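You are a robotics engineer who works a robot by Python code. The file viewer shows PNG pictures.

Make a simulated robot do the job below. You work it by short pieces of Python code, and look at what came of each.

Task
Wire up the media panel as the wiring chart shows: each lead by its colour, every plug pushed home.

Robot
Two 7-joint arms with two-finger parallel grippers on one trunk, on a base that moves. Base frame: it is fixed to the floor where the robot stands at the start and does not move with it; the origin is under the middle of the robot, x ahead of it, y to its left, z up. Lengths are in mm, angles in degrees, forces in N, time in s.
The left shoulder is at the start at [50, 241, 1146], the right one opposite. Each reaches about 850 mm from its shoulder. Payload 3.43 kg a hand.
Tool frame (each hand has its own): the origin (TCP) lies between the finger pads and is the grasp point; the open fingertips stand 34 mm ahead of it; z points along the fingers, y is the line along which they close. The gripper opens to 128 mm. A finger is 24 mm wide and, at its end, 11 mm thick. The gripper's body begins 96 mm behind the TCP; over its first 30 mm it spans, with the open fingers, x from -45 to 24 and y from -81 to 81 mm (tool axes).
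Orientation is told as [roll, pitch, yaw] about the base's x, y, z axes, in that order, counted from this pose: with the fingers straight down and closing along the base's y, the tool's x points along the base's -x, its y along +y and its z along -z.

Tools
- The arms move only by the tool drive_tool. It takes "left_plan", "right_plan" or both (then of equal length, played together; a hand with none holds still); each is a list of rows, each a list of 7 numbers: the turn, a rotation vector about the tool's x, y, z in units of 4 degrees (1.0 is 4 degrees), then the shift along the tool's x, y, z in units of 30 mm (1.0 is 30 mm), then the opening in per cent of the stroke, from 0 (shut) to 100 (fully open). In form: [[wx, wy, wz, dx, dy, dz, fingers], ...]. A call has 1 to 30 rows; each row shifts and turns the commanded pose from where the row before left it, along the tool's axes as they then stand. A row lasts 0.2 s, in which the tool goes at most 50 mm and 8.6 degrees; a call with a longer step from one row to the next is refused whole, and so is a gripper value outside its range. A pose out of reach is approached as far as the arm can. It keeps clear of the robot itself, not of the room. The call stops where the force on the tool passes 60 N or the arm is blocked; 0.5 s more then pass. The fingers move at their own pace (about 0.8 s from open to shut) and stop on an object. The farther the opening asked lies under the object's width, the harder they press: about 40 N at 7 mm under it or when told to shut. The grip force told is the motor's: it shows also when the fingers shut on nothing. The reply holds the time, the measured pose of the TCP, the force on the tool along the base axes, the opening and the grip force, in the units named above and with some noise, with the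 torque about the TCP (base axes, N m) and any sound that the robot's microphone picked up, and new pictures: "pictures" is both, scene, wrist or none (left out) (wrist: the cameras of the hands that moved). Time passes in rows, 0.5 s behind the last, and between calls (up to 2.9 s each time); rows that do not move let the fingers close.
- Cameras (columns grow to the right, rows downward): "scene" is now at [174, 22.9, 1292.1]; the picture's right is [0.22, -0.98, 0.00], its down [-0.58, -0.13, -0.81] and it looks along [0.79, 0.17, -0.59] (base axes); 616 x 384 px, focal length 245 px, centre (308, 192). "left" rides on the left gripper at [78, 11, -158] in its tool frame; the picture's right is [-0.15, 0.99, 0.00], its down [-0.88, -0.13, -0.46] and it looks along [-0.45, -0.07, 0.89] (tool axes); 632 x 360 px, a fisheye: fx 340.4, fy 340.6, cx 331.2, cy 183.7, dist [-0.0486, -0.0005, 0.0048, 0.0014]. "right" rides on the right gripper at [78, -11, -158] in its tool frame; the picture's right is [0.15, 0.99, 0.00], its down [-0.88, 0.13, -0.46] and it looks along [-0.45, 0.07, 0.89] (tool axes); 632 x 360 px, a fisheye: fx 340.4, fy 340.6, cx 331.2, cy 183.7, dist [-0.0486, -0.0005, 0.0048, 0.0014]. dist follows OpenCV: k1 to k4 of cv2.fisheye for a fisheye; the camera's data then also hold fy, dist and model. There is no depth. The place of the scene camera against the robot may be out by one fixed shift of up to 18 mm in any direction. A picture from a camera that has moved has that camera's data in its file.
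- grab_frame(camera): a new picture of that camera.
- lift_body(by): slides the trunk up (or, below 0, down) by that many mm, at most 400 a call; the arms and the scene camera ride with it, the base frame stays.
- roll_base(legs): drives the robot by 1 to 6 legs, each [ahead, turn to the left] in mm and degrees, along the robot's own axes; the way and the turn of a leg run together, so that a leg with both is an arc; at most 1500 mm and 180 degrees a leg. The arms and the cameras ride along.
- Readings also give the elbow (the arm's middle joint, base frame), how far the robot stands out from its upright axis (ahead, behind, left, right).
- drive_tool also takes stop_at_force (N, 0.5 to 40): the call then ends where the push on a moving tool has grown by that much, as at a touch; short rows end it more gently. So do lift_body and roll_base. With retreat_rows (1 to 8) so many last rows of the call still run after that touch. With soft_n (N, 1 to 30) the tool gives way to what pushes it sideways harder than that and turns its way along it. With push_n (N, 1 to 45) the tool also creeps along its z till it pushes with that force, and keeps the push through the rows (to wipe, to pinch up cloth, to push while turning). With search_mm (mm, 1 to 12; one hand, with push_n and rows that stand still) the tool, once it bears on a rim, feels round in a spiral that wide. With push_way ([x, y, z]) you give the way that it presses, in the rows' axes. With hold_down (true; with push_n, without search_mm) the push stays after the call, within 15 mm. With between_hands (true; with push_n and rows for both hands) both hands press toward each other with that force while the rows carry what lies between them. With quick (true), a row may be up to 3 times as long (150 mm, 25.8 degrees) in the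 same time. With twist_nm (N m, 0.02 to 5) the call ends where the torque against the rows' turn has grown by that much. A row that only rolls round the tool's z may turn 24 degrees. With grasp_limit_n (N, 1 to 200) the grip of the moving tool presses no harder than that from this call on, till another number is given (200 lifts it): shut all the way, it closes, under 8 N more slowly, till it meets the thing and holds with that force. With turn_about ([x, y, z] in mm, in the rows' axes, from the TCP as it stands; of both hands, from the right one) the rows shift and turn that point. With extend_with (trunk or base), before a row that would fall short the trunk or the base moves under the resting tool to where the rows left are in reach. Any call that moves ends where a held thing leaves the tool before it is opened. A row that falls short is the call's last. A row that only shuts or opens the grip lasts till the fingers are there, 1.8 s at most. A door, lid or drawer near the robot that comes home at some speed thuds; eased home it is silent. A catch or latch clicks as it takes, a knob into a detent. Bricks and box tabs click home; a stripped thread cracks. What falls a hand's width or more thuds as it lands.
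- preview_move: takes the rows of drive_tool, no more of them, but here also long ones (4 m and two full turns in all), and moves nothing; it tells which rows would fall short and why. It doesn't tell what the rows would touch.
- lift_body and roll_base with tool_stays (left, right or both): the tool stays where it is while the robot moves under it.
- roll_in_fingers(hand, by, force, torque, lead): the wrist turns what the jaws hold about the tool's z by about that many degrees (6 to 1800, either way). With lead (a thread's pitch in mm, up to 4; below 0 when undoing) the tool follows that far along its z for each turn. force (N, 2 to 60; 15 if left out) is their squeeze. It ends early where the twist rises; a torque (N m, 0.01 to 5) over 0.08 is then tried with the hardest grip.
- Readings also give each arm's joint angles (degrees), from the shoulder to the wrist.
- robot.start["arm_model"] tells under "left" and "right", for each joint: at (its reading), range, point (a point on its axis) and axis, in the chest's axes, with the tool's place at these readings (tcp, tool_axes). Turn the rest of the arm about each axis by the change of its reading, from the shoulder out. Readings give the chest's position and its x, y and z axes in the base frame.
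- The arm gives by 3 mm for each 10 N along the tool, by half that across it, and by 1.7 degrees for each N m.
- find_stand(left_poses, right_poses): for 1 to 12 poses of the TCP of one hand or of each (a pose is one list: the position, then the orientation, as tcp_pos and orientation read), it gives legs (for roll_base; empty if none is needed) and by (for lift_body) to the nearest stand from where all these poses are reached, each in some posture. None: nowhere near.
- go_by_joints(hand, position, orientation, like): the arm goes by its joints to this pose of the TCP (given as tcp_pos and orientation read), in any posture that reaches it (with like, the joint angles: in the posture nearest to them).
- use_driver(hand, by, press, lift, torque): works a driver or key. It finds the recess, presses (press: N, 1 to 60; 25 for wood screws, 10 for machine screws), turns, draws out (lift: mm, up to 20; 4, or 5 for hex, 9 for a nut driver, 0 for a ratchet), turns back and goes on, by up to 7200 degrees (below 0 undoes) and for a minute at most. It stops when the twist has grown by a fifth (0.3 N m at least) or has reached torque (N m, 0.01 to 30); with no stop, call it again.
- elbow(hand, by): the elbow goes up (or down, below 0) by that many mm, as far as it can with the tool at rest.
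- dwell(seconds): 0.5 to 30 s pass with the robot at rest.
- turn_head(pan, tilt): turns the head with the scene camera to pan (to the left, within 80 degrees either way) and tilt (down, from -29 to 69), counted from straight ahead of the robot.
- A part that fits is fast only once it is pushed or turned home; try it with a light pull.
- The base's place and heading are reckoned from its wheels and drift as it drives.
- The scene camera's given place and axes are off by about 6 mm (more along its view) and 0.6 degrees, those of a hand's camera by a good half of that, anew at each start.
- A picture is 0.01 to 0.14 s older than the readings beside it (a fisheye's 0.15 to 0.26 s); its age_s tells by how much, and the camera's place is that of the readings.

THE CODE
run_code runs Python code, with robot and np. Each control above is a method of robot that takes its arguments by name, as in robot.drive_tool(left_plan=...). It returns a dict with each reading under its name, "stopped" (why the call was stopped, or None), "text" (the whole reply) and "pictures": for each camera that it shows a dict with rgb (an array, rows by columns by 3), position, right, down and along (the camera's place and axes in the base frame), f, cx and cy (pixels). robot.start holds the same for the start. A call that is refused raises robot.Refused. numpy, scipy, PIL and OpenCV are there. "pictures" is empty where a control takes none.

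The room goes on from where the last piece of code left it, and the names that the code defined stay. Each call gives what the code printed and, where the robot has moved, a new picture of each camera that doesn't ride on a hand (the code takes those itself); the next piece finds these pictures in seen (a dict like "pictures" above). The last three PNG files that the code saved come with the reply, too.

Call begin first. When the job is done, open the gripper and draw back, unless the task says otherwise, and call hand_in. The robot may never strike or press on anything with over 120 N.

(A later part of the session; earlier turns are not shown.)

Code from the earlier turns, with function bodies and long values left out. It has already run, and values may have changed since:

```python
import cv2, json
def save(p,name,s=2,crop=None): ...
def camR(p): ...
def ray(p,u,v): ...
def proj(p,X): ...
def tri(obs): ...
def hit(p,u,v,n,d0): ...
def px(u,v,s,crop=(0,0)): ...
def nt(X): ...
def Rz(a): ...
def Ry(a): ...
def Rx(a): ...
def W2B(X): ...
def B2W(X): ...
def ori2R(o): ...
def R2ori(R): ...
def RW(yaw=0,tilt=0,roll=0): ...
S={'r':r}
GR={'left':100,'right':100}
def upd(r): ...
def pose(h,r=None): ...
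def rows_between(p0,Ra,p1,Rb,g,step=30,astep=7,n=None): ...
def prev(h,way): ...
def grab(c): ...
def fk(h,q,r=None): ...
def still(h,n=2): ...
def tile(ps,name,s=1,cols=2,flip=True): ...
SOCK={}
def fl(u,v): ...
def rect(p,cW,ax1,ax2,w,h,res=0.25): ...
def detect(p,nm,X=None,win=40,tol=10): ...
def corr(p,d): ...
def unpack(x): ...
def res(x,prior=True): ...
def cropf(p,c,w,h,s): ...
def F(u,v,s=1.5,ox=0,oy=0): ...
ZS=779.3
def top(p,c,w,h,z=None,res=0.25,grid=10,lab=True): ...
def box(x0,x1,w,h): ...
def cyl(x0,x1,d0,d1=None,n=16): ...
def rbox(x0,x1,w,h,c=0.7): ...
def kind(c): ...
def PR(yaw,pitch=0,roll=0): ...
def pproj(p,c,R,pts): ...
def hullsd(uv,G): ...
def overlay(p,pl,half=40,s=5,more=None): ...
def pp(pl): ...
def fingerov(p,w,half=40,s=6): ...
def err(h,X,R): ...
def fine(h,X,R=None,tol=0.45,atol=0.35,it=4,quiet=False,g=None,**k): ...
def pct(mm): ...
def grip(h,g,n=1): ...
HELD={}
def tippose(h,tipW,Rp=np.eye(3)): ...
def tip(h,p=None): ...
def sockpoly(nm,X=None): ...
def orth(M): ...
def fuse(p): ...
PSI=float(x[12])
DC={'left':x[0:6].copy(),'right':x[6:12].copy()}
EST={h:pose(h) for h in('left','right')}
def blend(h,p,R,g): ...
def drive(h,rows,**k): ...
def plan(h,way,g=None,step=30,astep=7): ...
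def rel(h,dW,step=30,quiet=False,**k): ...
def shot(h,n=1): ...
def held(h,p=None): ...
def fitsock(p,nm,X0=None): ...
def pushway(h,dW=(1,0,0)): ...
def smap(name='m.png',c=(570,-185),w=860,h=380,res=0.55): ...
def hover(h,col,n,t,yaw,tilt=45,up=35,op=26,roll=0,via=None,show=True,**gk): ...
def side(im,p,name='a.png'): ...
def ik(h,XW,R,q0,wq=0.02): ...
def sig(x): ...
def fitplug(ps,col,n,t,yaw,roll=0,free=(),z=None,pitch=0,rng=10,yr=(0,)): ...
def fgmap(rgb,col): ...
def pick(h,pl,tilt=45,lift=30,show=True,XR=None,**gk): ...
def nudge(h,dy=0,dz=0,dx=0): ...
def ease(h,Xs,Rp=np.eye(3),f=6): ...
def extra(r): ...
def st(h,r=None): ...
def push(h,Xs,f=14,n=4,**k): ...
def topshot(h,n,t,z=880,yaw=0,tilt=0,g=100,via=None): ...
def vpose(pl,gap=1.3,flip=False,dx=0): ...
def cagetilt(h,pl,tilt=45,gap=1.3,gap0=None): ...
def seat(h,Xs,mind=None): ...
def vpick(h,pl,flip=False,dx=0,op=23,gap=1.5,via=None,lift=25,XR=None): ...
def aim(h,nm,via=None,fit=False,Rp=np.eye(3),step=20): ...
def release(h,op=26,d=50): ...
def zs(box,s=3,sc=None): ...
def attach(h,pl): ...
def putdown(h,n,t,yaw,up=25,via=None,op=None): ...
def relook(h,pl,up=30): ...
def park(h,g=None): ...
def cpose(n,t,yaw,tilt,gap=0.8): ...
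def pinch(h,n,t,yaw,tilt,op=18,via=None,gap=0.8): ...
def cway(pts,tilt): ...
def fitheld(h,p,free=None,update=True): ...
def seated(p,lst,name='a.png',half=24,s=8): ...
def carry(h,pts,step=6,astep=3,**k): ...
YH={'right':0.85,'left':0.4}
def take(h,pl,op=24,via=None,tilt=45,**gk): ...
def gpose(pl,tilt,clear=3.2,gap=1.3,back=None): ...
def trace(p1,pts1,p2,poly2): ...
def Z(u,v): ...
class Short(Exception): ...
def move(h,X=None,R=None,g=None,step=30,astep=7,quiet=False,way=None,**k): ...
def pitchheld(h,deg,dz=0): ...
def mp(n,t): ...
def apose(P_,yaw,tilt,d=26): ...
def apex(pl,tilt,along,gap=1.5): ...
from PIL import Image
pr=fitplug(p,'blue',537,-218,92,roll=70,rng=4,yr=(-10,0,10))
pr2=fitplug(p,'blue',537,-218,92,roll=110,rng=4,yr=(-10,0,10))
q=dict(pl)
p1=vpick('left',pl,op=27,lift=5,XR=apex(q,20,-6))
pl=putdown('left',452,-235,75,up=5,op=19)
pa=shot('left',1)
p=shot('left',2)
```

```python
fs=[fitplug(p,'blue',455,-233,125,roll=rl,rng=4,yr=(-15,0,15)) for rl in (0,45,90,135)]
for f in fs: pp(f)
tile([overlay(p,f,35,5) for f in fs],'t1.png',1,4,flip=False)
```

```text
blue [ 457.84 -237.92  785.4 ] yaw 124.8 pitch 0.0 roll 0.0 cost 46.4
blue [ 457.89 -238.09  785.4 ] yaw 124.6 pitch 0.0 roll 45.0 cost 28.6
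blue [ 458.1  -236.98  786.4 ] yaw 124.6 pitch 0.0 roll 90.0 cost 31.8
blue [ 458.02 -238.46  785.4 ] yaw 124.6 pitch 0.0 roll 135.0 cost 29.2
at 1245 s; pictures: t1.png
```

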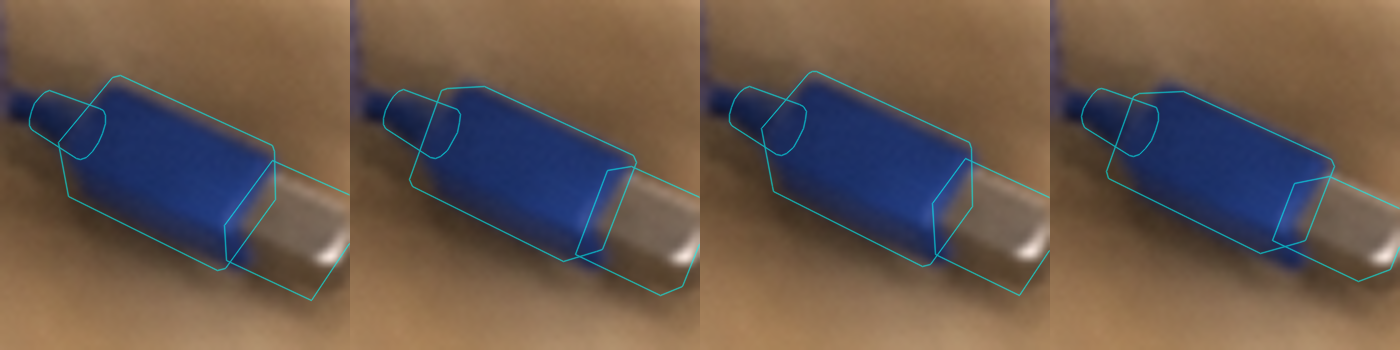

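```python
pl=dict(col='blue',c=np.array([458,-236.5,786.4]),yaw=124.6,pitch=0,roll=90,R=PR(124.6,0,90))
for yw in (125,110,100):
    q=dict(pl); q['yaw']=yw; X,R=vpose(q)
    print(yw); prev('left',[([440,-190,900],RW(-60,0)),([440,-170,900],RW(30,0)),([440,-190,890],RW(yw,0)),(X+[0,0,40],R),(X,R)])
q=dict(pl); q['yaw']=20; q['c']=np.array([500,-200,786.4]); q['R']=PR(20,0,90); Xg,Rg=gpose(q,45)
HELD['left']=dict(col='blue',ct=Rg.T@(W2B(q['c'])-W2B(Xg)),Rt=Rg.T@Rz(PSI)@q['R'])
Xh,Rh=tippose('left',SOCK['TV']+[-140,15,-30],Rx(45)); X,R=tippose('left',SOCK['TV']+[-85,0,0]); Xe,Re=tippose('left',SOCK['TV']+[12,0,0])
HELD.pop('left'); print(Xh,X,Xe)
prev('left',[([470,-190,900],RW(-30,20)),(Xg,Rg),(Xg+[0,20,80],Rg),(Xh,Rh),(X,R),(Xe,Re)])
```

```text
125
left hand would fall short: row 14, 15 (row 14: joint 3, 7 at its end (1 is at the shoulder); short by 51.0 mm and 2.0 degrees; another posture of the arm reaches the last pose; with extend_with the robot looks for a place from which the rows are in reach)
110
every row is in reach
100
every row is in reach
[ 499.11 -150.72  993.46] [ 554.11 -157.66 1004.  ] [ 651.11 -157.66 1004.  ]
every row is in reach
at 1245 s; pictures: scene
```

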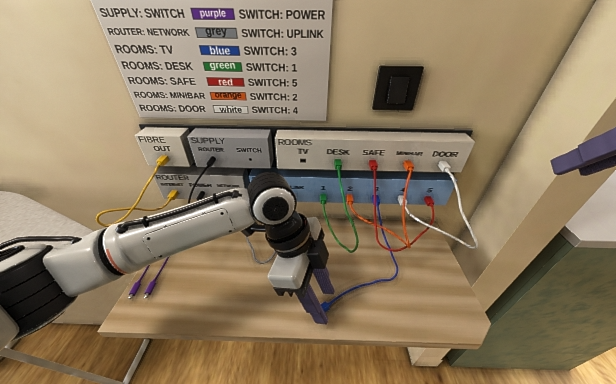

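```python
q=dict(pl); q['yaw']=105; q['R']=PR(105,0,90)
via=[([440,-190,900],RW(-60,0)),([440,-170,900],RW(30,0)),([440,-190,890],RW(105,0))]
p1=vpick('left',q,op=30,lift=4,via=via,dx=-1)
if p1 is not None: side(overlay(p1,held('left',p1),50,5),p1,'t1.png')
```

```text
>> left hand out of reach, approached as far as the arm can: row 1 (row 1: joint 6, 7 at its end (1 is at the shoulder); short by 2.0 mm and 6.0 degrees)
L [ 441.4 -188.   890.2] y/t/r [98.7  0.3  0.3] F [-1.1  0.7  0.4] w 30.0 q [62, 10, -61, 98, 64, -115, 172] el [ 349.   69. 1010.]
!! hover not reached
at 1252 s; pictures: scene
```

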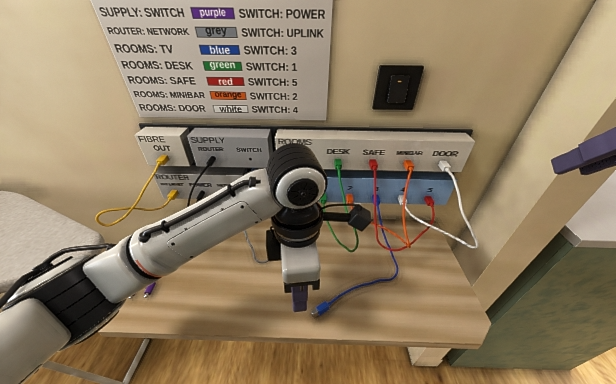

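```python
q=dict(pl); q['yaw']=92; q['R']=PR(92,0,90)
move('left',[441,-190,885],RW(90,0),g=pct(38))
p1=vpick('left',q,op=38,lift=4,dx=1)
if p1 is not None: side(overlay(p1,held('left',p1),50,5),p1,'t1.png')
st('left')
```

```text
L [ 440.7 -190.4  886.2] y/t/r [90.1 -0.1 -0.5] F [0.7 0.2 0.1] w 38.0 q [67, 12, -68, 98, 68, -109, 166] el [ 356.   83. 1034.]
at [0.47 0.67 0.34] F [-0.32  0.01  0.8 ]
width 11.7
L [ 457.5 -235.4  818.4] y/t/r [91.9 -0.   0. ] F [0.5 0.2 0.4] w 11.7 q [64, 5, -74, 85, 62, -100, 164] el [ 355.   42. 1011.]
at 1258 s; pictures: scene, c.png, t1.png
```

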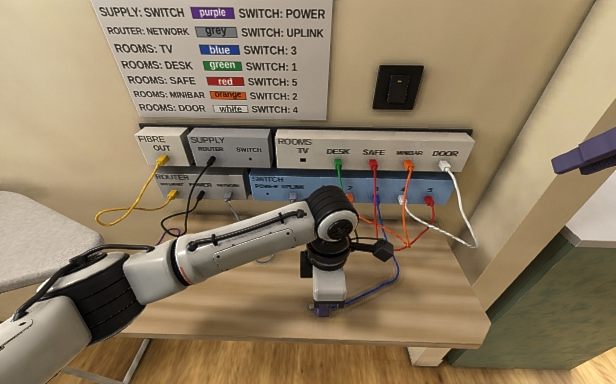

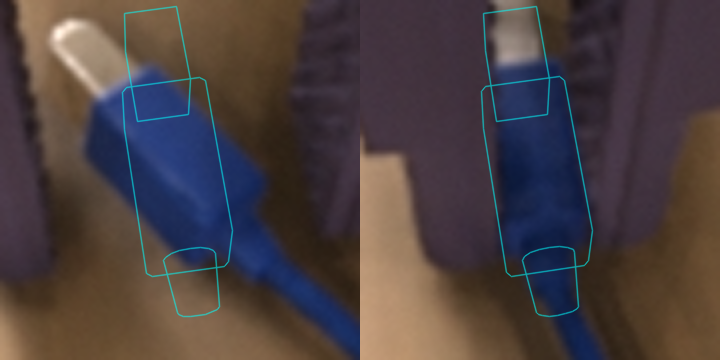

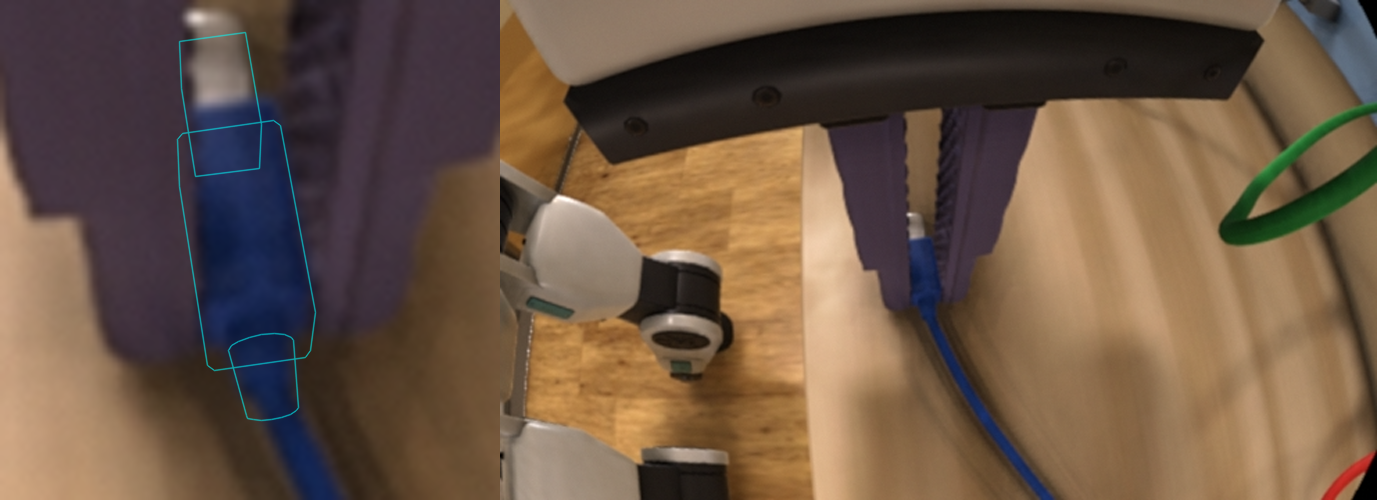

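```python
nudge('left',0,0,2.6)
carry('left',[(450,-200,5,80),(450,-180,5,50),(452,-178,5,15)],astep=5)
H=HELD['left']; cur=held('left'); R=Rz(PSI)@Rz(15-cur['yaw'])@cur['R']@H['Rt'].T; X=B2W(W2B([452,-178,ZS+7.1])-R@H['ct'])
r=move('left',X+[0,0,-0.3],R,step=1.5,stop_at_force=2.5)
p=shot('left',1); pl=held('left',p); pp(dict(pl,cost=0))
side(overlay(p,pl,50,5),p,'t1.png')
```

```text
L [ 450.2 -179.6  819.7] y/t/r [15.3 -0.3 -0.4] F [-0.6  0.1  0.6] w 11.7 q [68, 17, -80, 95, 70, -95, 90] el [ 354.  108. 1035.]
L [ 451.4 -178.2  815.9] y/t/r [15.  -0.1 -0.3] F [-0.2 -0.2  0.8] w 11.9 q [68, 17, -80, 95, 69, -94, 89] el [ 352.  105. 1033.]
blue [ 452.51 -178.16  786.57] yaw 15.0 pitch -0.1 roll 89.8 cost 0.0
at 1264 s; pictures: scene, t1.png
```

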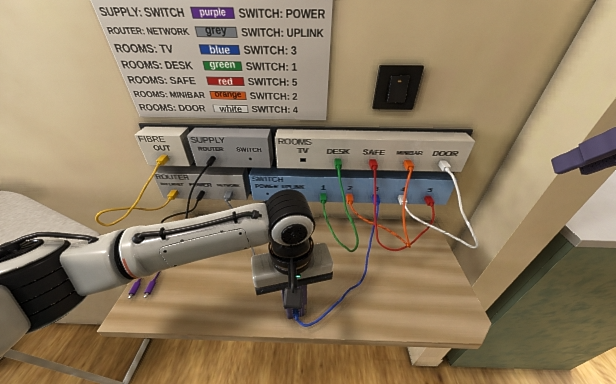

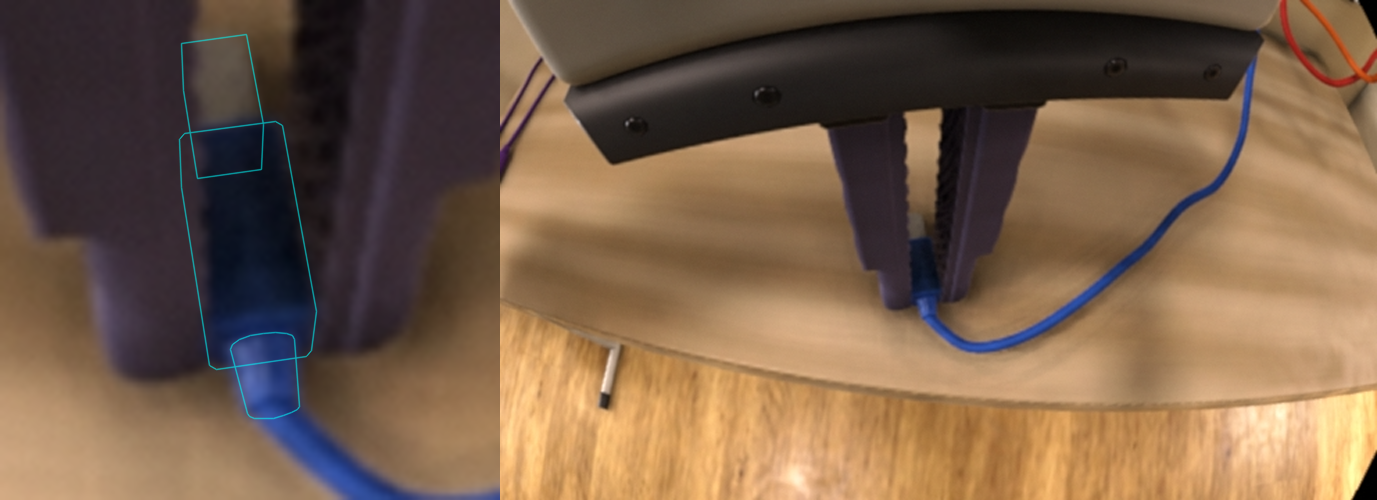

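```python
pl['c'][2]=786.4; pl['roll']=90; pl['pitch']=0; pl['R']=PR(pl['yaw'],0,90)
grip('left',pct(15.5),2); HELD.pop('left'); pa=shot('left',1); st('left')
way=[gpose(pl,tl,clear=c_) for tl,c_ in [(10,2.5),(20,3),(30,3.2),(38,3.2),(45,3.2)]]
r=move('left',way=way,step=4,astep=3,stop_at_force=5)
pb=shot('left',1)
tile([overlay(pa,pl,45,5),overlay(pb,pl,45,5)],'t1.png',1,2,flip=False)
```

```text
L [ 452.1 -178.6  814.5] y/t/r [15.  -0.1 -0.3] F [ 0.3 -0.8 -0.2] w 16.0 q [68, 17, -80, 95, 69, -94, 89] el [ 349.  105. 1034.]
L [ 429.9 -184.4  814.3] y/t/r [15.3 45.1  0. ] F [-0.5  0.5  0.1] w 11.7 q [68, 7, -106, 115, 25, -109, 122] el [ 355.   58. 1026.]
at 1271 s; pictures: scene, t1.png
```

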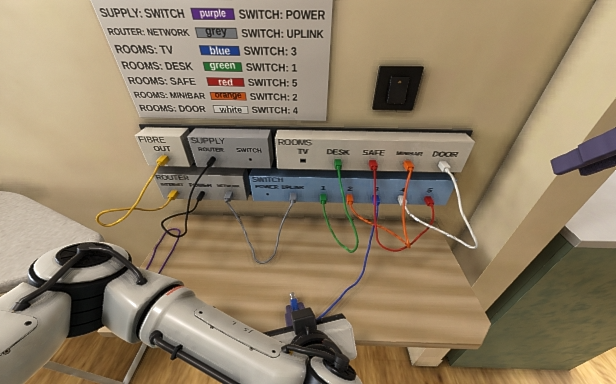

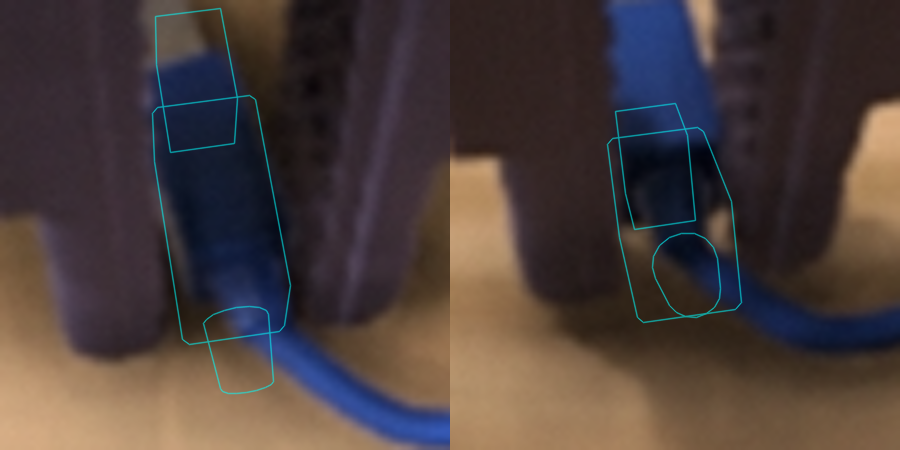

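```python
print(GR); print(S['r']['text'])
side(overlay(pb,pl,70,4),pb,'t1.png'); zs((250,260,340,345),8)
```

```text
{'left': 12.109375, 'right': 20.3125}
t: 1270.3
left_tcp_pos: [467.6, -17.5, 814.2]
left_orientation: [-0.1, -45.1, 36.4]
left_contact_force: [-0.4, -0.3, 0.5]
left_mean force: [0.05, 0.12, -0.19]
left_ft_torque: [-0.05, 0.01, 0.03]
left_gripper_width: 12.8
left_grip_force: 3.9
left_joint angles: [68.2, 7.3, -105.9, 114.9, 24.9, -109.1, 121.6]
left_elbow: [310.2, 181.4, 1025.9]
right_tcp_pos: [675.2, -361.7, 1130.0]
right_orientation: [0.0, -35.0, 21.0]
right_contact_force: [0.5, 0.7, -0.5]
right_mean force: [-0.04, 0.04, -0.23]
right_ft_torque: [0.02, -0.03, -0.02]
right_gripper_width: 25.7
right_grip_force: 0.1
right_joint angles: [104.9, 78.6, -70.3, 116.8, 85.8, -92.4, 38.9]
right_elbow: [429.6, -638.8, 1171.3]
left joints allow a turn about the tool's z of: [180.0, -110.0]
trunk travel left (down, up): [-316.0, 85.0]
robot x, y, heading: [105.7, -189.2, 22.7]
stands out: [491.0, 280.0, 326.0, 606.0]
chest position: [103.6, -190.3, 1146.1]
chest axes: [[0.9222, 0.3867, 0.0], [-0.3867, 0.9222, 0.0], [0.0, 0.0, 1.0]]
head pan, tilt: [-0.1, 37.9]
at 1271 s; pictures: t1.png
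```

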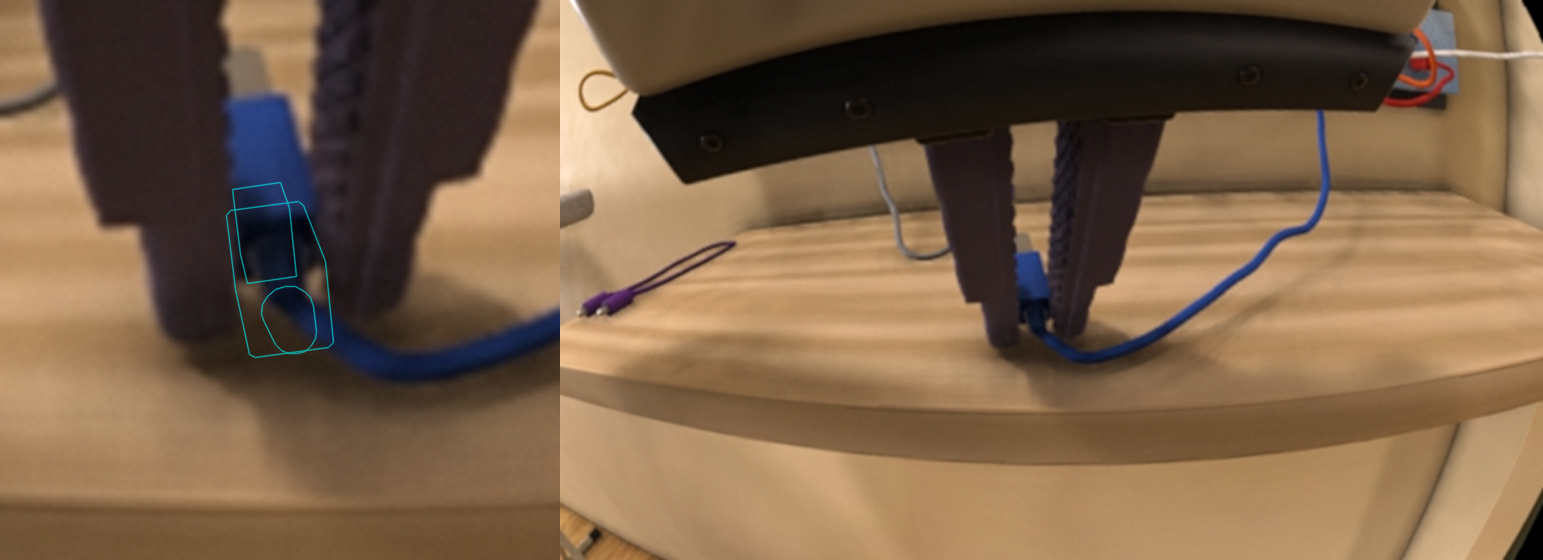

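```python
Xp=np.array([452.5,-178.2,0])+Rz(15)@[32,0,0]; Xp[2]=ZS+34+13
Rp_=RW(25,0)
way=[([490,-400,1110],RW(10,15)),([490,-175,1080],Rp_),(Xp+[0,0,70],Rp_)]
prev('right',way+[(Xp,Rp_)])
r=move('right',way=way,g=0,step=20)
pr=shot('right',2); Image.fromarray(cv2.resize(pr['rgb'][::-1,::-1],None,fx=2,fy=2,interpolation=cv2.INTER_CUBIC)).save('t1.png')
```

```text
every row is in reach
R [ 483.8 -170.2  892.9] y/t/r [24.9 -0.1 -0.2] F [-0.1 -0.3 -0.1] w 0.0 q [91, 6, -93, 81, 92, -87, 52] el [ 397. -458. 1145.]
at 1279 s; pictures: scene, t1.png
```

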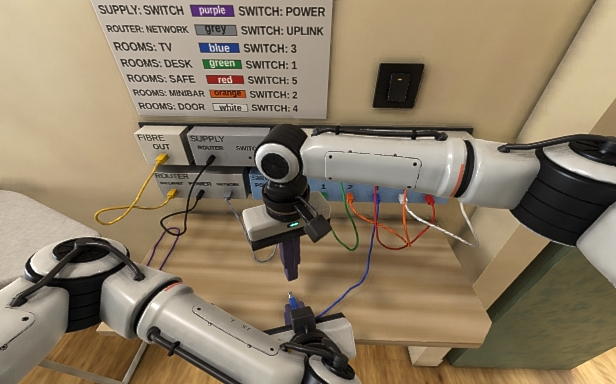

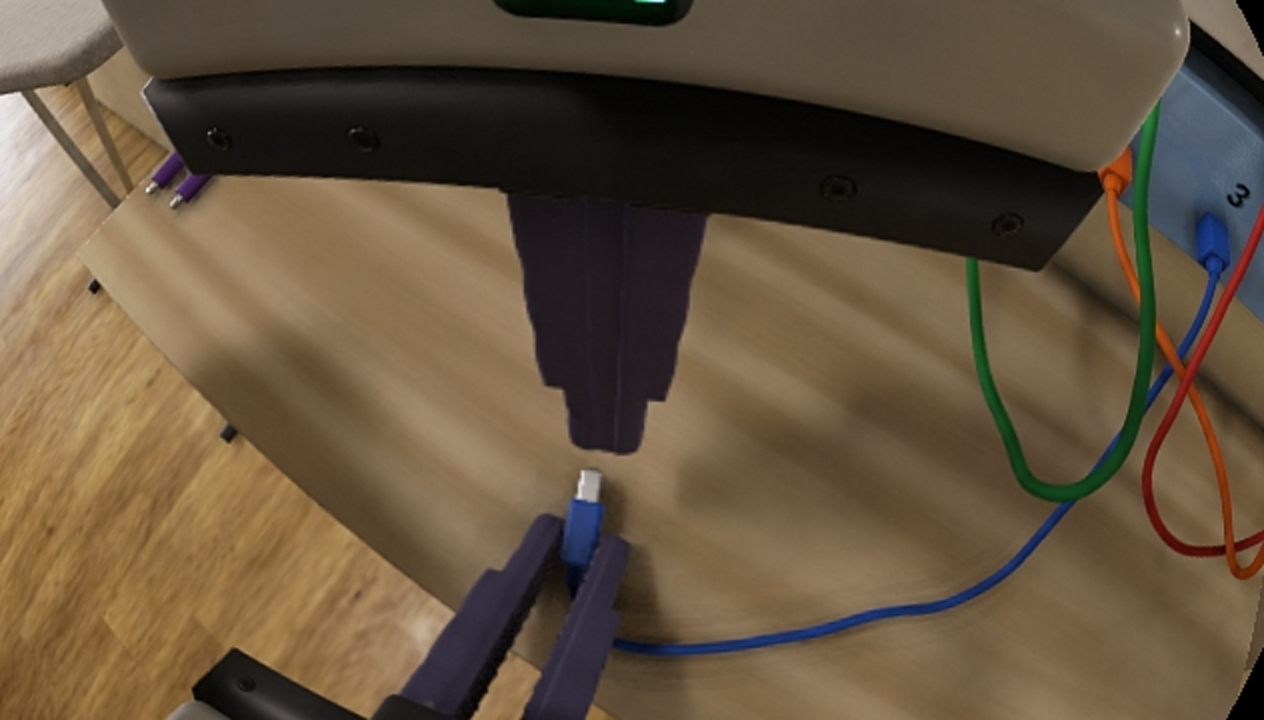

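```python
def ray(p,u,v,flip=True):
    if flip: u=631-u; v=359-v
    K=np.array([[340.4,0,331.2],[0,340.6,183.7],[0,0,1]]); D=np.array([-0.0486,-0.0005,0.0048,0.0014])
    xy=cv2.fisheye.undistortPoints(np.array([[[u,v]]],float),K,D)[0,0]
    d=np.array(p['right'])*xy[0]+np.array(p['down'])*xy[1]+np.array(p['along']); return np.array(p['position'],float),d/np.linalg.norm(d)
def tri(obs):
    A=np.zeros((3,3)); b=np.zeros(3)
    for p,u,v in obs:
        o,d=ray(p,u,v); M=np.eye(3)-np.outer(d,d); A+=M; b+=M@o
    return B2W(np.linalg.solve(A,b))
print(pb.keys())
# body front top edge, nose tip top edge
A=tri([(pb,(1030-560)/1.556,253/1.556),(pr,590/2,503/2)]); B=tri([(pb,(1023-560)/1.556,233/1.556),(pr,591/2,472/2)])
for P in (A,B): print(P, Rz(-15)@(P-[452.5,-178.2,ZS]))
best=None
f=fitplug([pb,pr],'blue',460,-176,17,roll=90,free=('pitch','z'),z=ZS+18,pitch=30,rng=2); pp(f)
tile([overlay(pb,f,45,5),overlay(pr,f,45,5)],'t1.png',1,2,flip=False)
```

```text
dict_keys(['position', 'right', 'down', 'along', 'f', 'cx', 'cy', 'fy', 'dist', 'model', 'age_s', 'rgb', 'tcp', 'R', 'hand'])
[ 466.68 -175.    810.02] [14.52 -0.58 30.72]
[ 475.62 -170.51  816.26] [24.32  1.44 36.96]
blue [ 456.75 -176.78  800.87] yaw 18.5 pitch 15.6 roll 90.0 cost 185.6
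at 1279 s; pictures: t1.png
```

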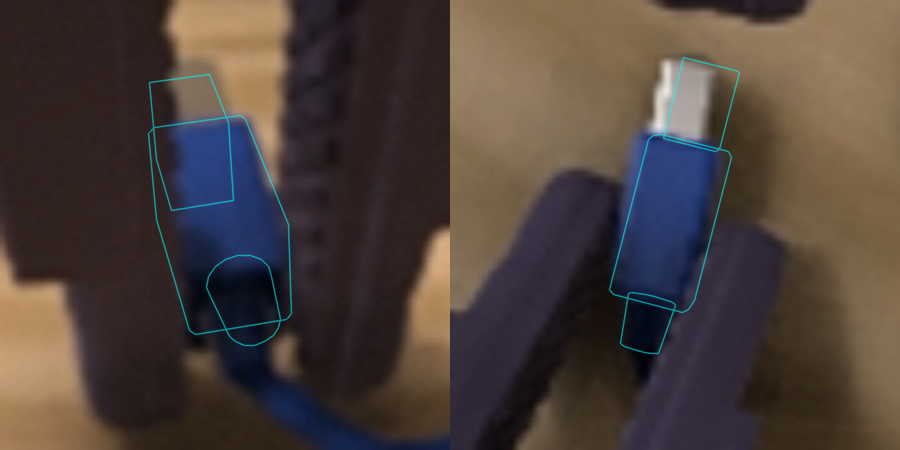

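```python
Xp=np.array([452.5,-178.2,0])+Rz(15)@[30.5,1.5,0]; Xp[2]=ZS+34+12
Rp_=RW(17,0)
move('right',Xp+[0,0,32],Rp_,step=8,stop_at_force=4)
r=move('right',Xp,Rp_,step=2,stop_at_force=4)
pr=shot('right',2); pb=grab('left'); print(B2W(pr['tcp'])[2]-34-ZS); st('left')
tile([pr,pb],'t1.png',1.4,2)
```

```text
R [ 482.2 -168.6  857.4] y/t/r [17.2 -0.3 -0.1] F [-0.1 -0.8  0.7] w 0.0 q [88, 5, -95, 80, 89, -84, 60] el [ 396. -457. 1128.]
  >> stopped in row 17 (right hand): the force on the tool changed by as mu
R [ 483.3 -167.7  828.4] y/t/r [16.7  0.2 -0.1] F [-0.6 -0.4  0.8] w 0.0 q [84, 5, -97, 79, 86, -82, 60] el [ 398. -456. 1112.]
15.316625543947907
L [ 429.4 -183.1  814.2] y/t/r [15.  45.1 -0.1] F [-0.1 -0.6  0.9] w 14.8 q [69, 8, -106, 116, 26, -109, 122] el [ 358.   57. 1026.]
at 1285 s; pictures: scene, t1.png
```

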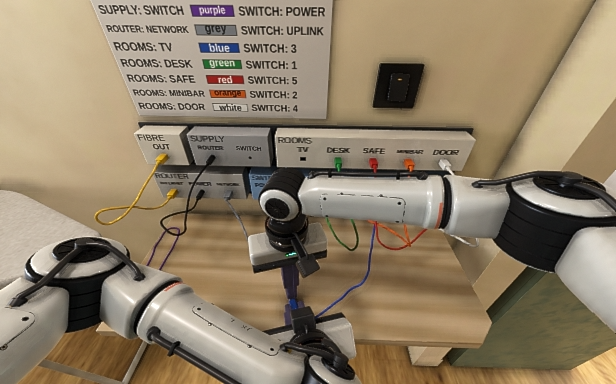

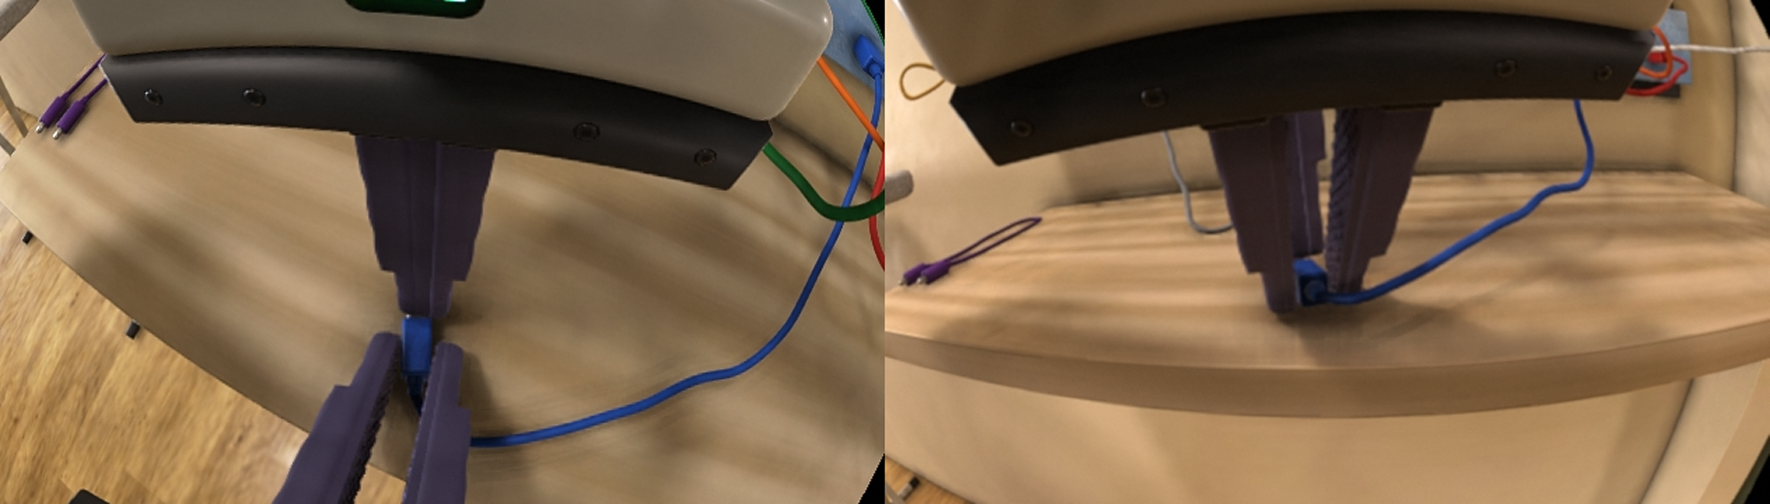

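```python
r=drive('right',[[0,0,0,0,0,0,0]]*3,push_n=4,hold_down=True); st('right')
grip('left',pct(23),2); st('left'); st('right')
pb=shot('left',2); pr=grab('right'); print(B2W(pr['tcp'])[2]-34-ZS)
f1=fitplug(pb,'blue',457,-177,18,roll=90,rng=3); pp(f1)
f2=fitplug(pr,'blue',457,-177,18,roll=90,rng=3); pp(f2)
tile([overlay(pb,f1,40,6),overlay(pr,f2,40,6),overlay(pb,f2,40,6),overlay(pr,f1,40,6)],'t1.png',1,4,flip=False)
```

```text
>> right_still pressing with: 4
R [ 483.2 -167.9  828.2] y/t/r [17.   0.3  0.1] F [0.3 0.8 3. ] w 0.0 q [84, 5, -97, 80, 86, -82, 60] el [ 392. -453. 1110.]
  >> right_still pressing with: 4
L [ 429.2 -183.1  814.3] y/t/r [15.  45.1 -0.1] F [ 0.1 -0.6  0.2] w 22.7 q [69, 8, -106, 116, 26, -109, 122] el [ 358.   57. 1026.]
R [ 483.4 -168.1  828.2] y/t/r [17.   0.3  0.1] F [ 1.  -0.6  3.5] w 0.0 q [84, 5, -97, 80, 86, -82, 60] el [ 392. -453. 1110.]
Traceback (most recent call last):
  File "code177", line 3, in <module>
    pb=shot('left',2); pr=grab('right'); print(B2W(pr['tcp'])[2]-34-ZS)
                                                   ~~^^^^^^^
KeyError: 'tcp'
at 1288 s; pictures: scene
```

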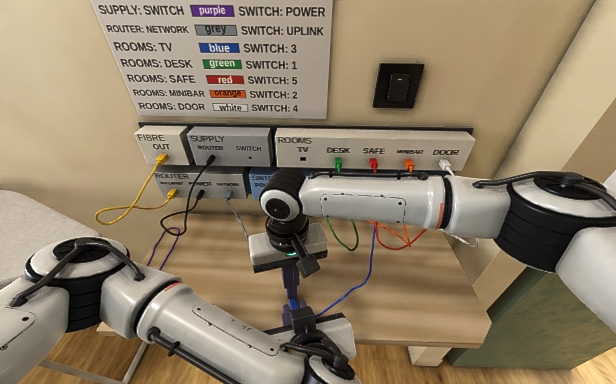

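```python
f1=fitplug(pb,'blue',457,-177,18,roll=90,rng=3); pp(f1)
f2=fitplug(pr,'blue',457,-177,18,roll=90,rng=3); pp(f2)
tile([overlay(pb,f1,40,6),overlay(pr,f2,40,6),overlay(pb,f2,40,6),overlay(pr,f1,40,6)],'t1.png',1,4,flip=False)
```

```text
blue [ 464.6  -172.65  786.4 ] yaw 38.5 pitch 0.0 roll 90.0 cost 51.4
blue [ 459.59 -178.76  786.4 ] yaw 27.0 pitch 0.0 roll 90.0 cost 84.3
at 1288 s; pictures: t1.png
```

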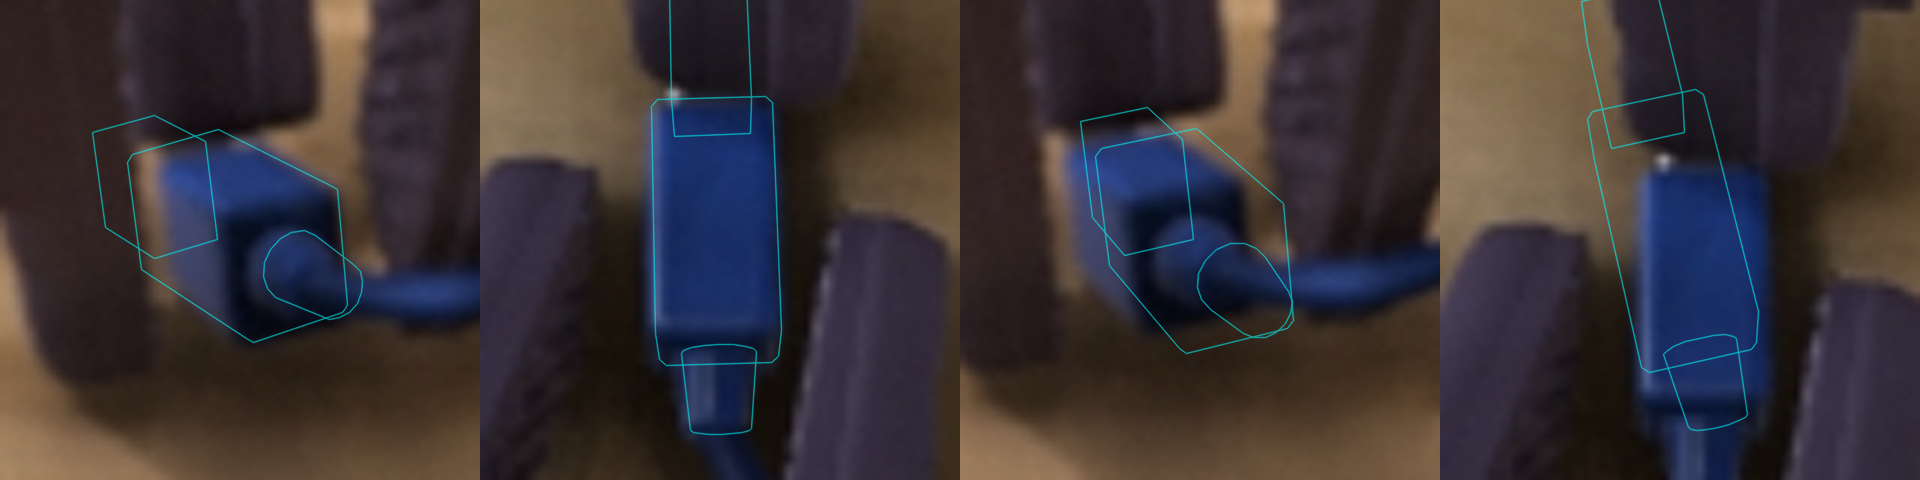

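```python
def snap(h):
    p=dict(grab(h)); p['tcp'],p['R']=pose(h); p['hand']=h; p=fuse(p); return corr(p,DC[h])
pr=snap('right')
f2=fitplug(pr,'blue',459.6,-178.8,27,roll=90,rng=2); pp(f2)
f3=fitplug([pb,pr],'blue',*f2['c'][:2],f2['yaw'],roll=90,rng=1,free=('pitch','z'),z=ZS+8,pitch=-3); pp(f3)
tile([overlay(pb,f2,40,6),overlay(pr,f2,40,6),overlay(pb,f3,40,6),overlay(pr,f3,40,6)],'t1.png',1,4,flip=False)
```

```text
blue [ 459.67 -175.04  786.4 ] yaw 25.5 pitch 0.0 roll 90.0 cost 96.4
blue [ 458.11 -175.11  788.85] yaw 25.5 pitch -9.3 roll 90.0 cost 100.8
at 1288 s; pictures: t1.png
```

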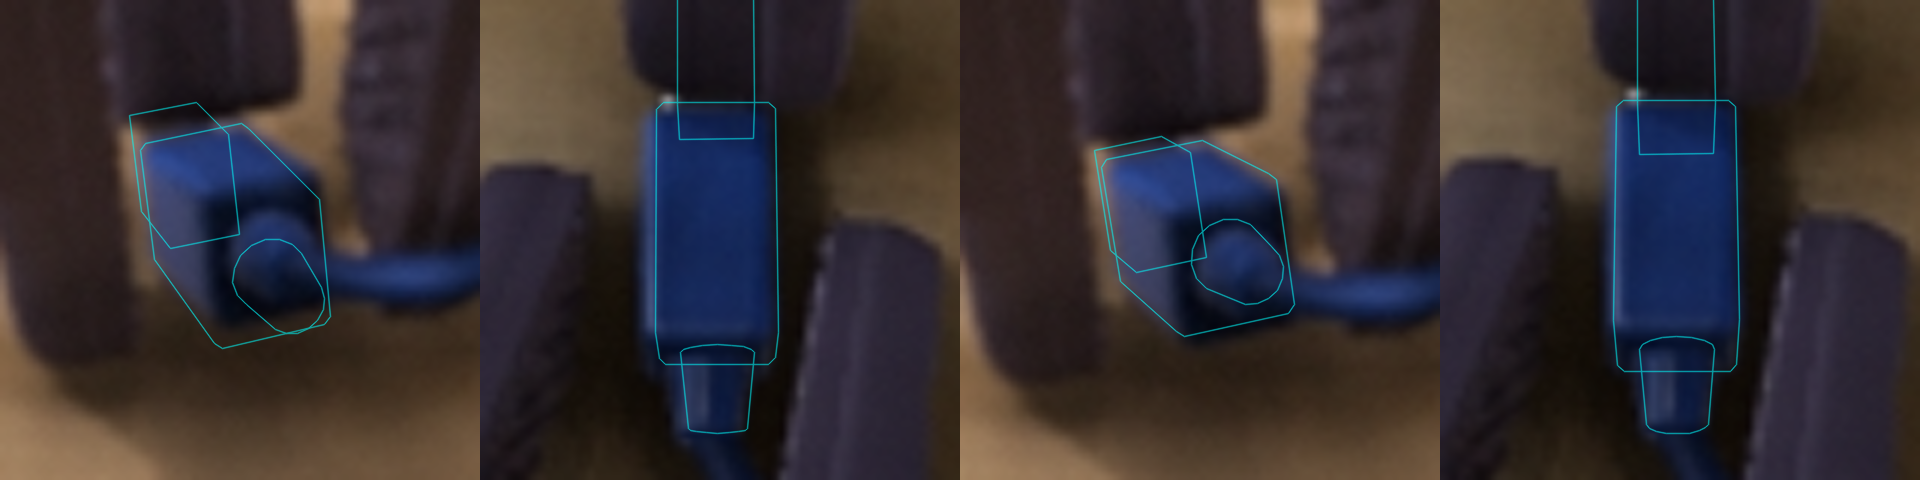

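```python
X,R=gpose(f3,42,gap=3.0,clear=3.2)
r=move('left',X,R,step=2,astep=2,stop_at_force=4)
pb=shot('left',2); pr=snap('right')
f4=fitplug([pb,pr],'blue',*f3['c'][:2],f3['yaw'],roll=90,rng=1,free=('pitch','z'),z=f3['c'][2],pitch=-9); pp(f4)
grip('left',0,2); st('left')
pb2=shot('left',1); pr2=snap('right')
tile([overlay(pb,f4,40,6),overlay(pr,f4,40,6),overlay(pb2,f4,40,6),overlay(pr2,f4,40,6)],'t1.png',1,4,flip=False)
```

```text
  >> right_still pressing with: 4
L [ 438.5 -184.7  816.3] y/t/r [25.3 42.1  0.1] F [0.2 0.2 0.5] w 22.7 q [71, 4, -104, 108, 35, -111, 128] el [ 364.   37. 1036.]
blue [ 458.18 -175.84  789.98] yaw 28.1 pitch -11.3 roll 90.0 cost 80.5
  >> right_still pressing with: 4
L [ 437.9 -184.5  816.7] y/t/r [25.2 42.   0. ] F [ 0.7 -0.9 -0.1] w 11.8 q [71, 4, -104, 109, 35, -111, 128] el [ 364.   37. 1036.]
at 1291 s; pictures: scene, t1.png
```

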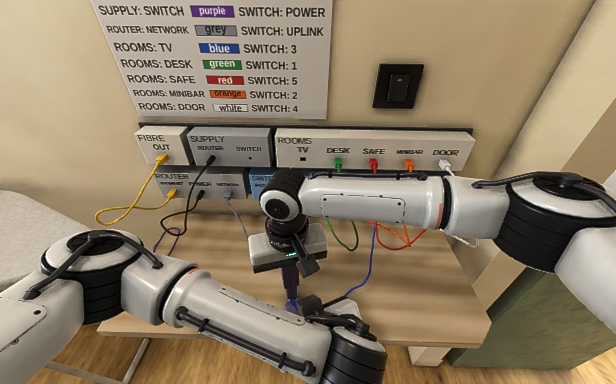

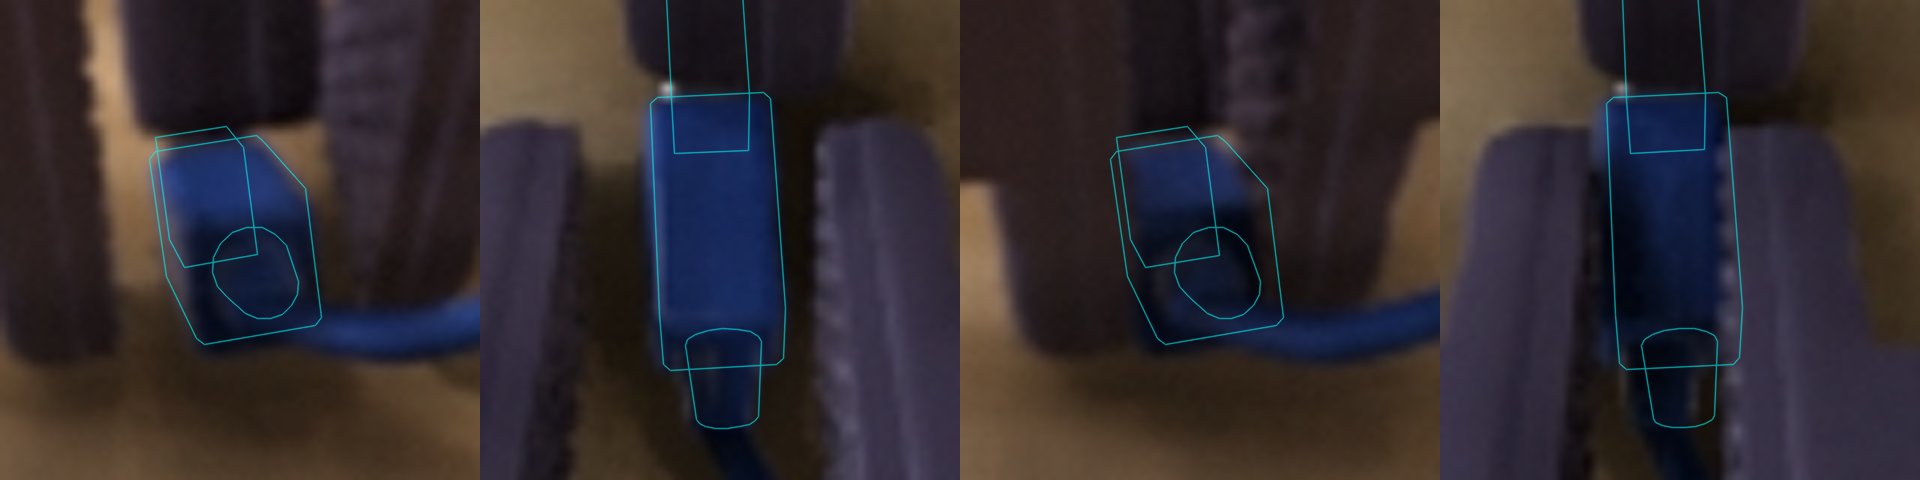

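```python
t_,R_=EST['left']; ct=R_.T@(W2B(np.array([458.1,-175.3,789.0]))-t_); ct[1]=YH['left']
Rt=R_.T@Rz(PSI)@PR(25.2,-8.5); ax=Rt[:,0].copy(); ax[1]=0; ax/=np.linalg.norm(ax); y=np.array([0,1.,0]); Rt=np.array([ax,y,np.cross(ax,y)]).T
HELD['left']=dict(col='blue',ct=ct,Rt=Rt@Rx(90)); print(ct,Rt)
rel('right',[0,0,30],step=5,quiet=True)
r=move('right',way=[([490,-172,1075],RW(25,0)),([470,-380,1130],RW(60,30))],step=20,g=pct(60))
# plug level, raised
Xl,Rl=tippose('left',[500,-165,960],Rz(0)@Rx(90))
r=move('left',way=[(B2W(EST['left'][0])+[0,0,40],EST['left'][1].copy()),(Xl,Rl)],step=12,astep=4)
p1=shot('left',2); side(overlay(p1,held('left',p1),40,6),p1,'t1.png')
Xr,Rr=apose([480,-290,1025],90,55); 
prev('right',[(Xr,Rr)])
```

```text
[ 1.97  0.4  34.91] [[-0.64  0.   -0.77]
 [ 0.    1.    0.  ]
 [ 0.77  0.   -0.64]]
R [ 468.7 -381.  1129.9] y/t/r [60.2 30.2 -0.3] F [ 0.6  0.2 -1.1] w 60.2 q [96, 57, -60, 111, 107, -91, 2] el [ 277. -699. 1172.]
L [ 447.4 -166.5  984. ] y/t/r [-0.2 50.3 -0.4] F [-0.  -0.9 -0.5] w 11.8 q [108, 17, -104, 134, 51, -95, 119] el [ 361.  108. 1225.]
every row is in reach
at 1302 s; pictures: scene, t1.png
```

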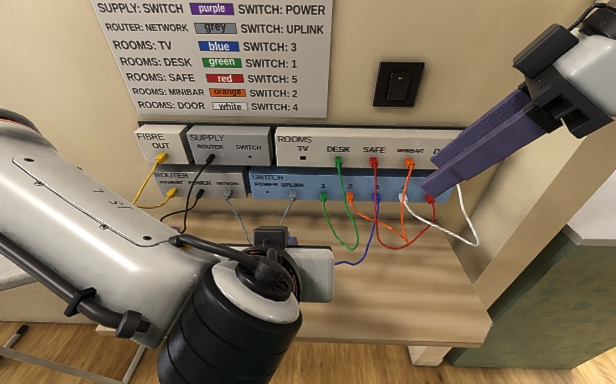

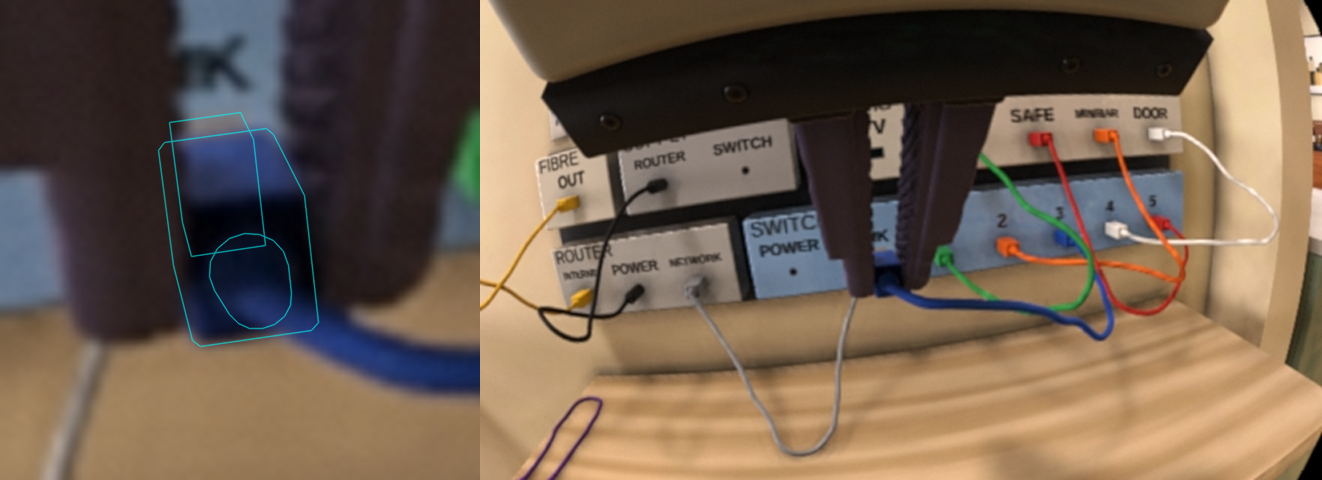

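```python
r=move('right',[480,-560,1130],RW(0,35),g=pct(30))
X0,R0_=tippose('left',[505,-175,1020],Rz(0)@Rx(75))
Xh,Rh=tippose('left',SOCK['TV']+[-150,-5,30],Rx(35)); X,R=tippose('left',SOCK['TV']+[-95,0,20])
X2,R2=tippose('left',SOCK['TV']+[-48,-7,-3]); X3,R3=tippose('left',SOCK['TV']+[-30,-8,-3.5])
prev('left',[(X0,R0_),(Xh,Rh),(X,R),(X2,R2),(X3,R3),tippose('left',SOCK['TV']+[12,0,0])])
r=move('left',way=[(X0,R0_),(Xh,Rh),(X,R)],step=12,astep=5)
p=shot('left',1); side(overlay(p,held('left',p),40,6),p,'t1.png')
```

```text
R [ 481.  -559.2 1128.9] y/t/r [ 0.  35.1  0. ] F [ 0.6 -0.  -0.8] w 30.3 q [100, 78, -63, 122, 86, -96, 44] el [ 173. -750. 1168.]
every row is in reach
L [ 542.3 -160.8 1025.1] y/t/r [ 50.4  -0.  -89.9] F [-0.1 -0.3 -1.2] w 11.8 q [42, 49, -61, 126, -13, -27, 161] el [218. 254. 991.]
at 1309 s; pictures: scene, t1.png
```

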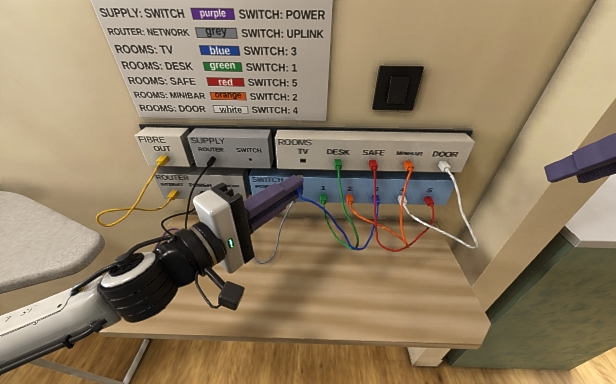

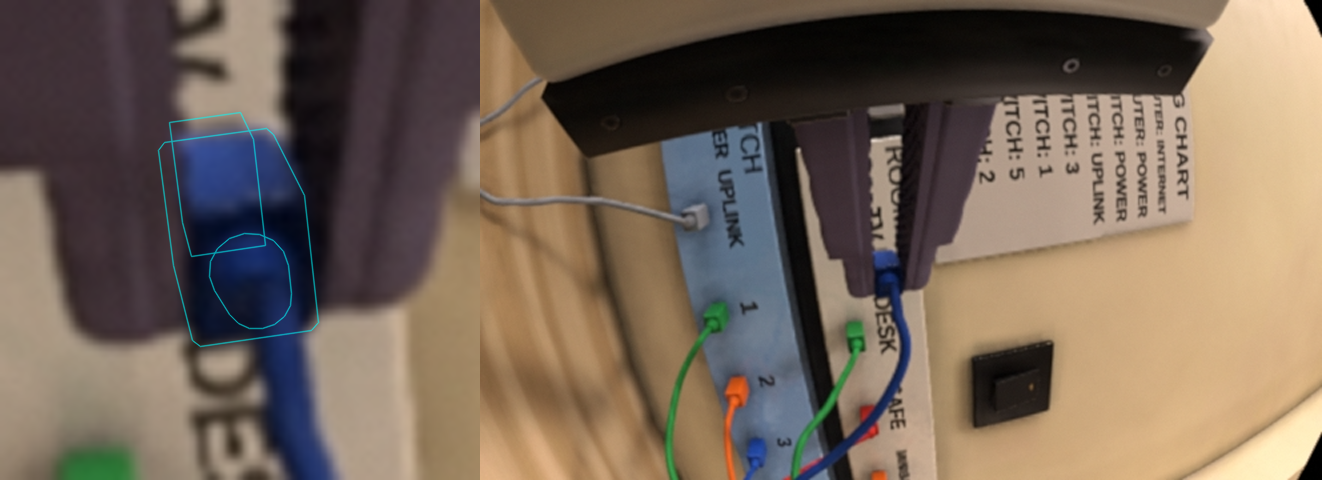

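```python
r=move('left',X2,R2,step=10); move('left',X3,R3,step=6)
p3=shot('left',2); Xs,q=fitsock(p3,'TV'); print(Xs-SOCK['TV'],q)
side(overlay(p3,held('left',p3),55,6,[sockpoly('TV',Xs)]),p3,'t1.png')
```

```text
L [ 589.2 -169.4 1000.1] y/t/r [  5.4  45.  -89.9] F [-0.  -0.6 -0.4] w 11.8 q [39, 40, -56, 113, -6, -19, 149] el [228. 220. 961.]
L [ 606.6 -169.2 1000.9] y/t/r [ 50.3  -0.  -89.9] F [-0.6 -0.4 -0.5] w 11.8 q [41, 39, -57, 110, -4, -18, 148] el [240. 214. 959.]
[ 0.   -0.21  1.47] 48.65035660660662
at 1312 s; pictures: scene, t1.png
```

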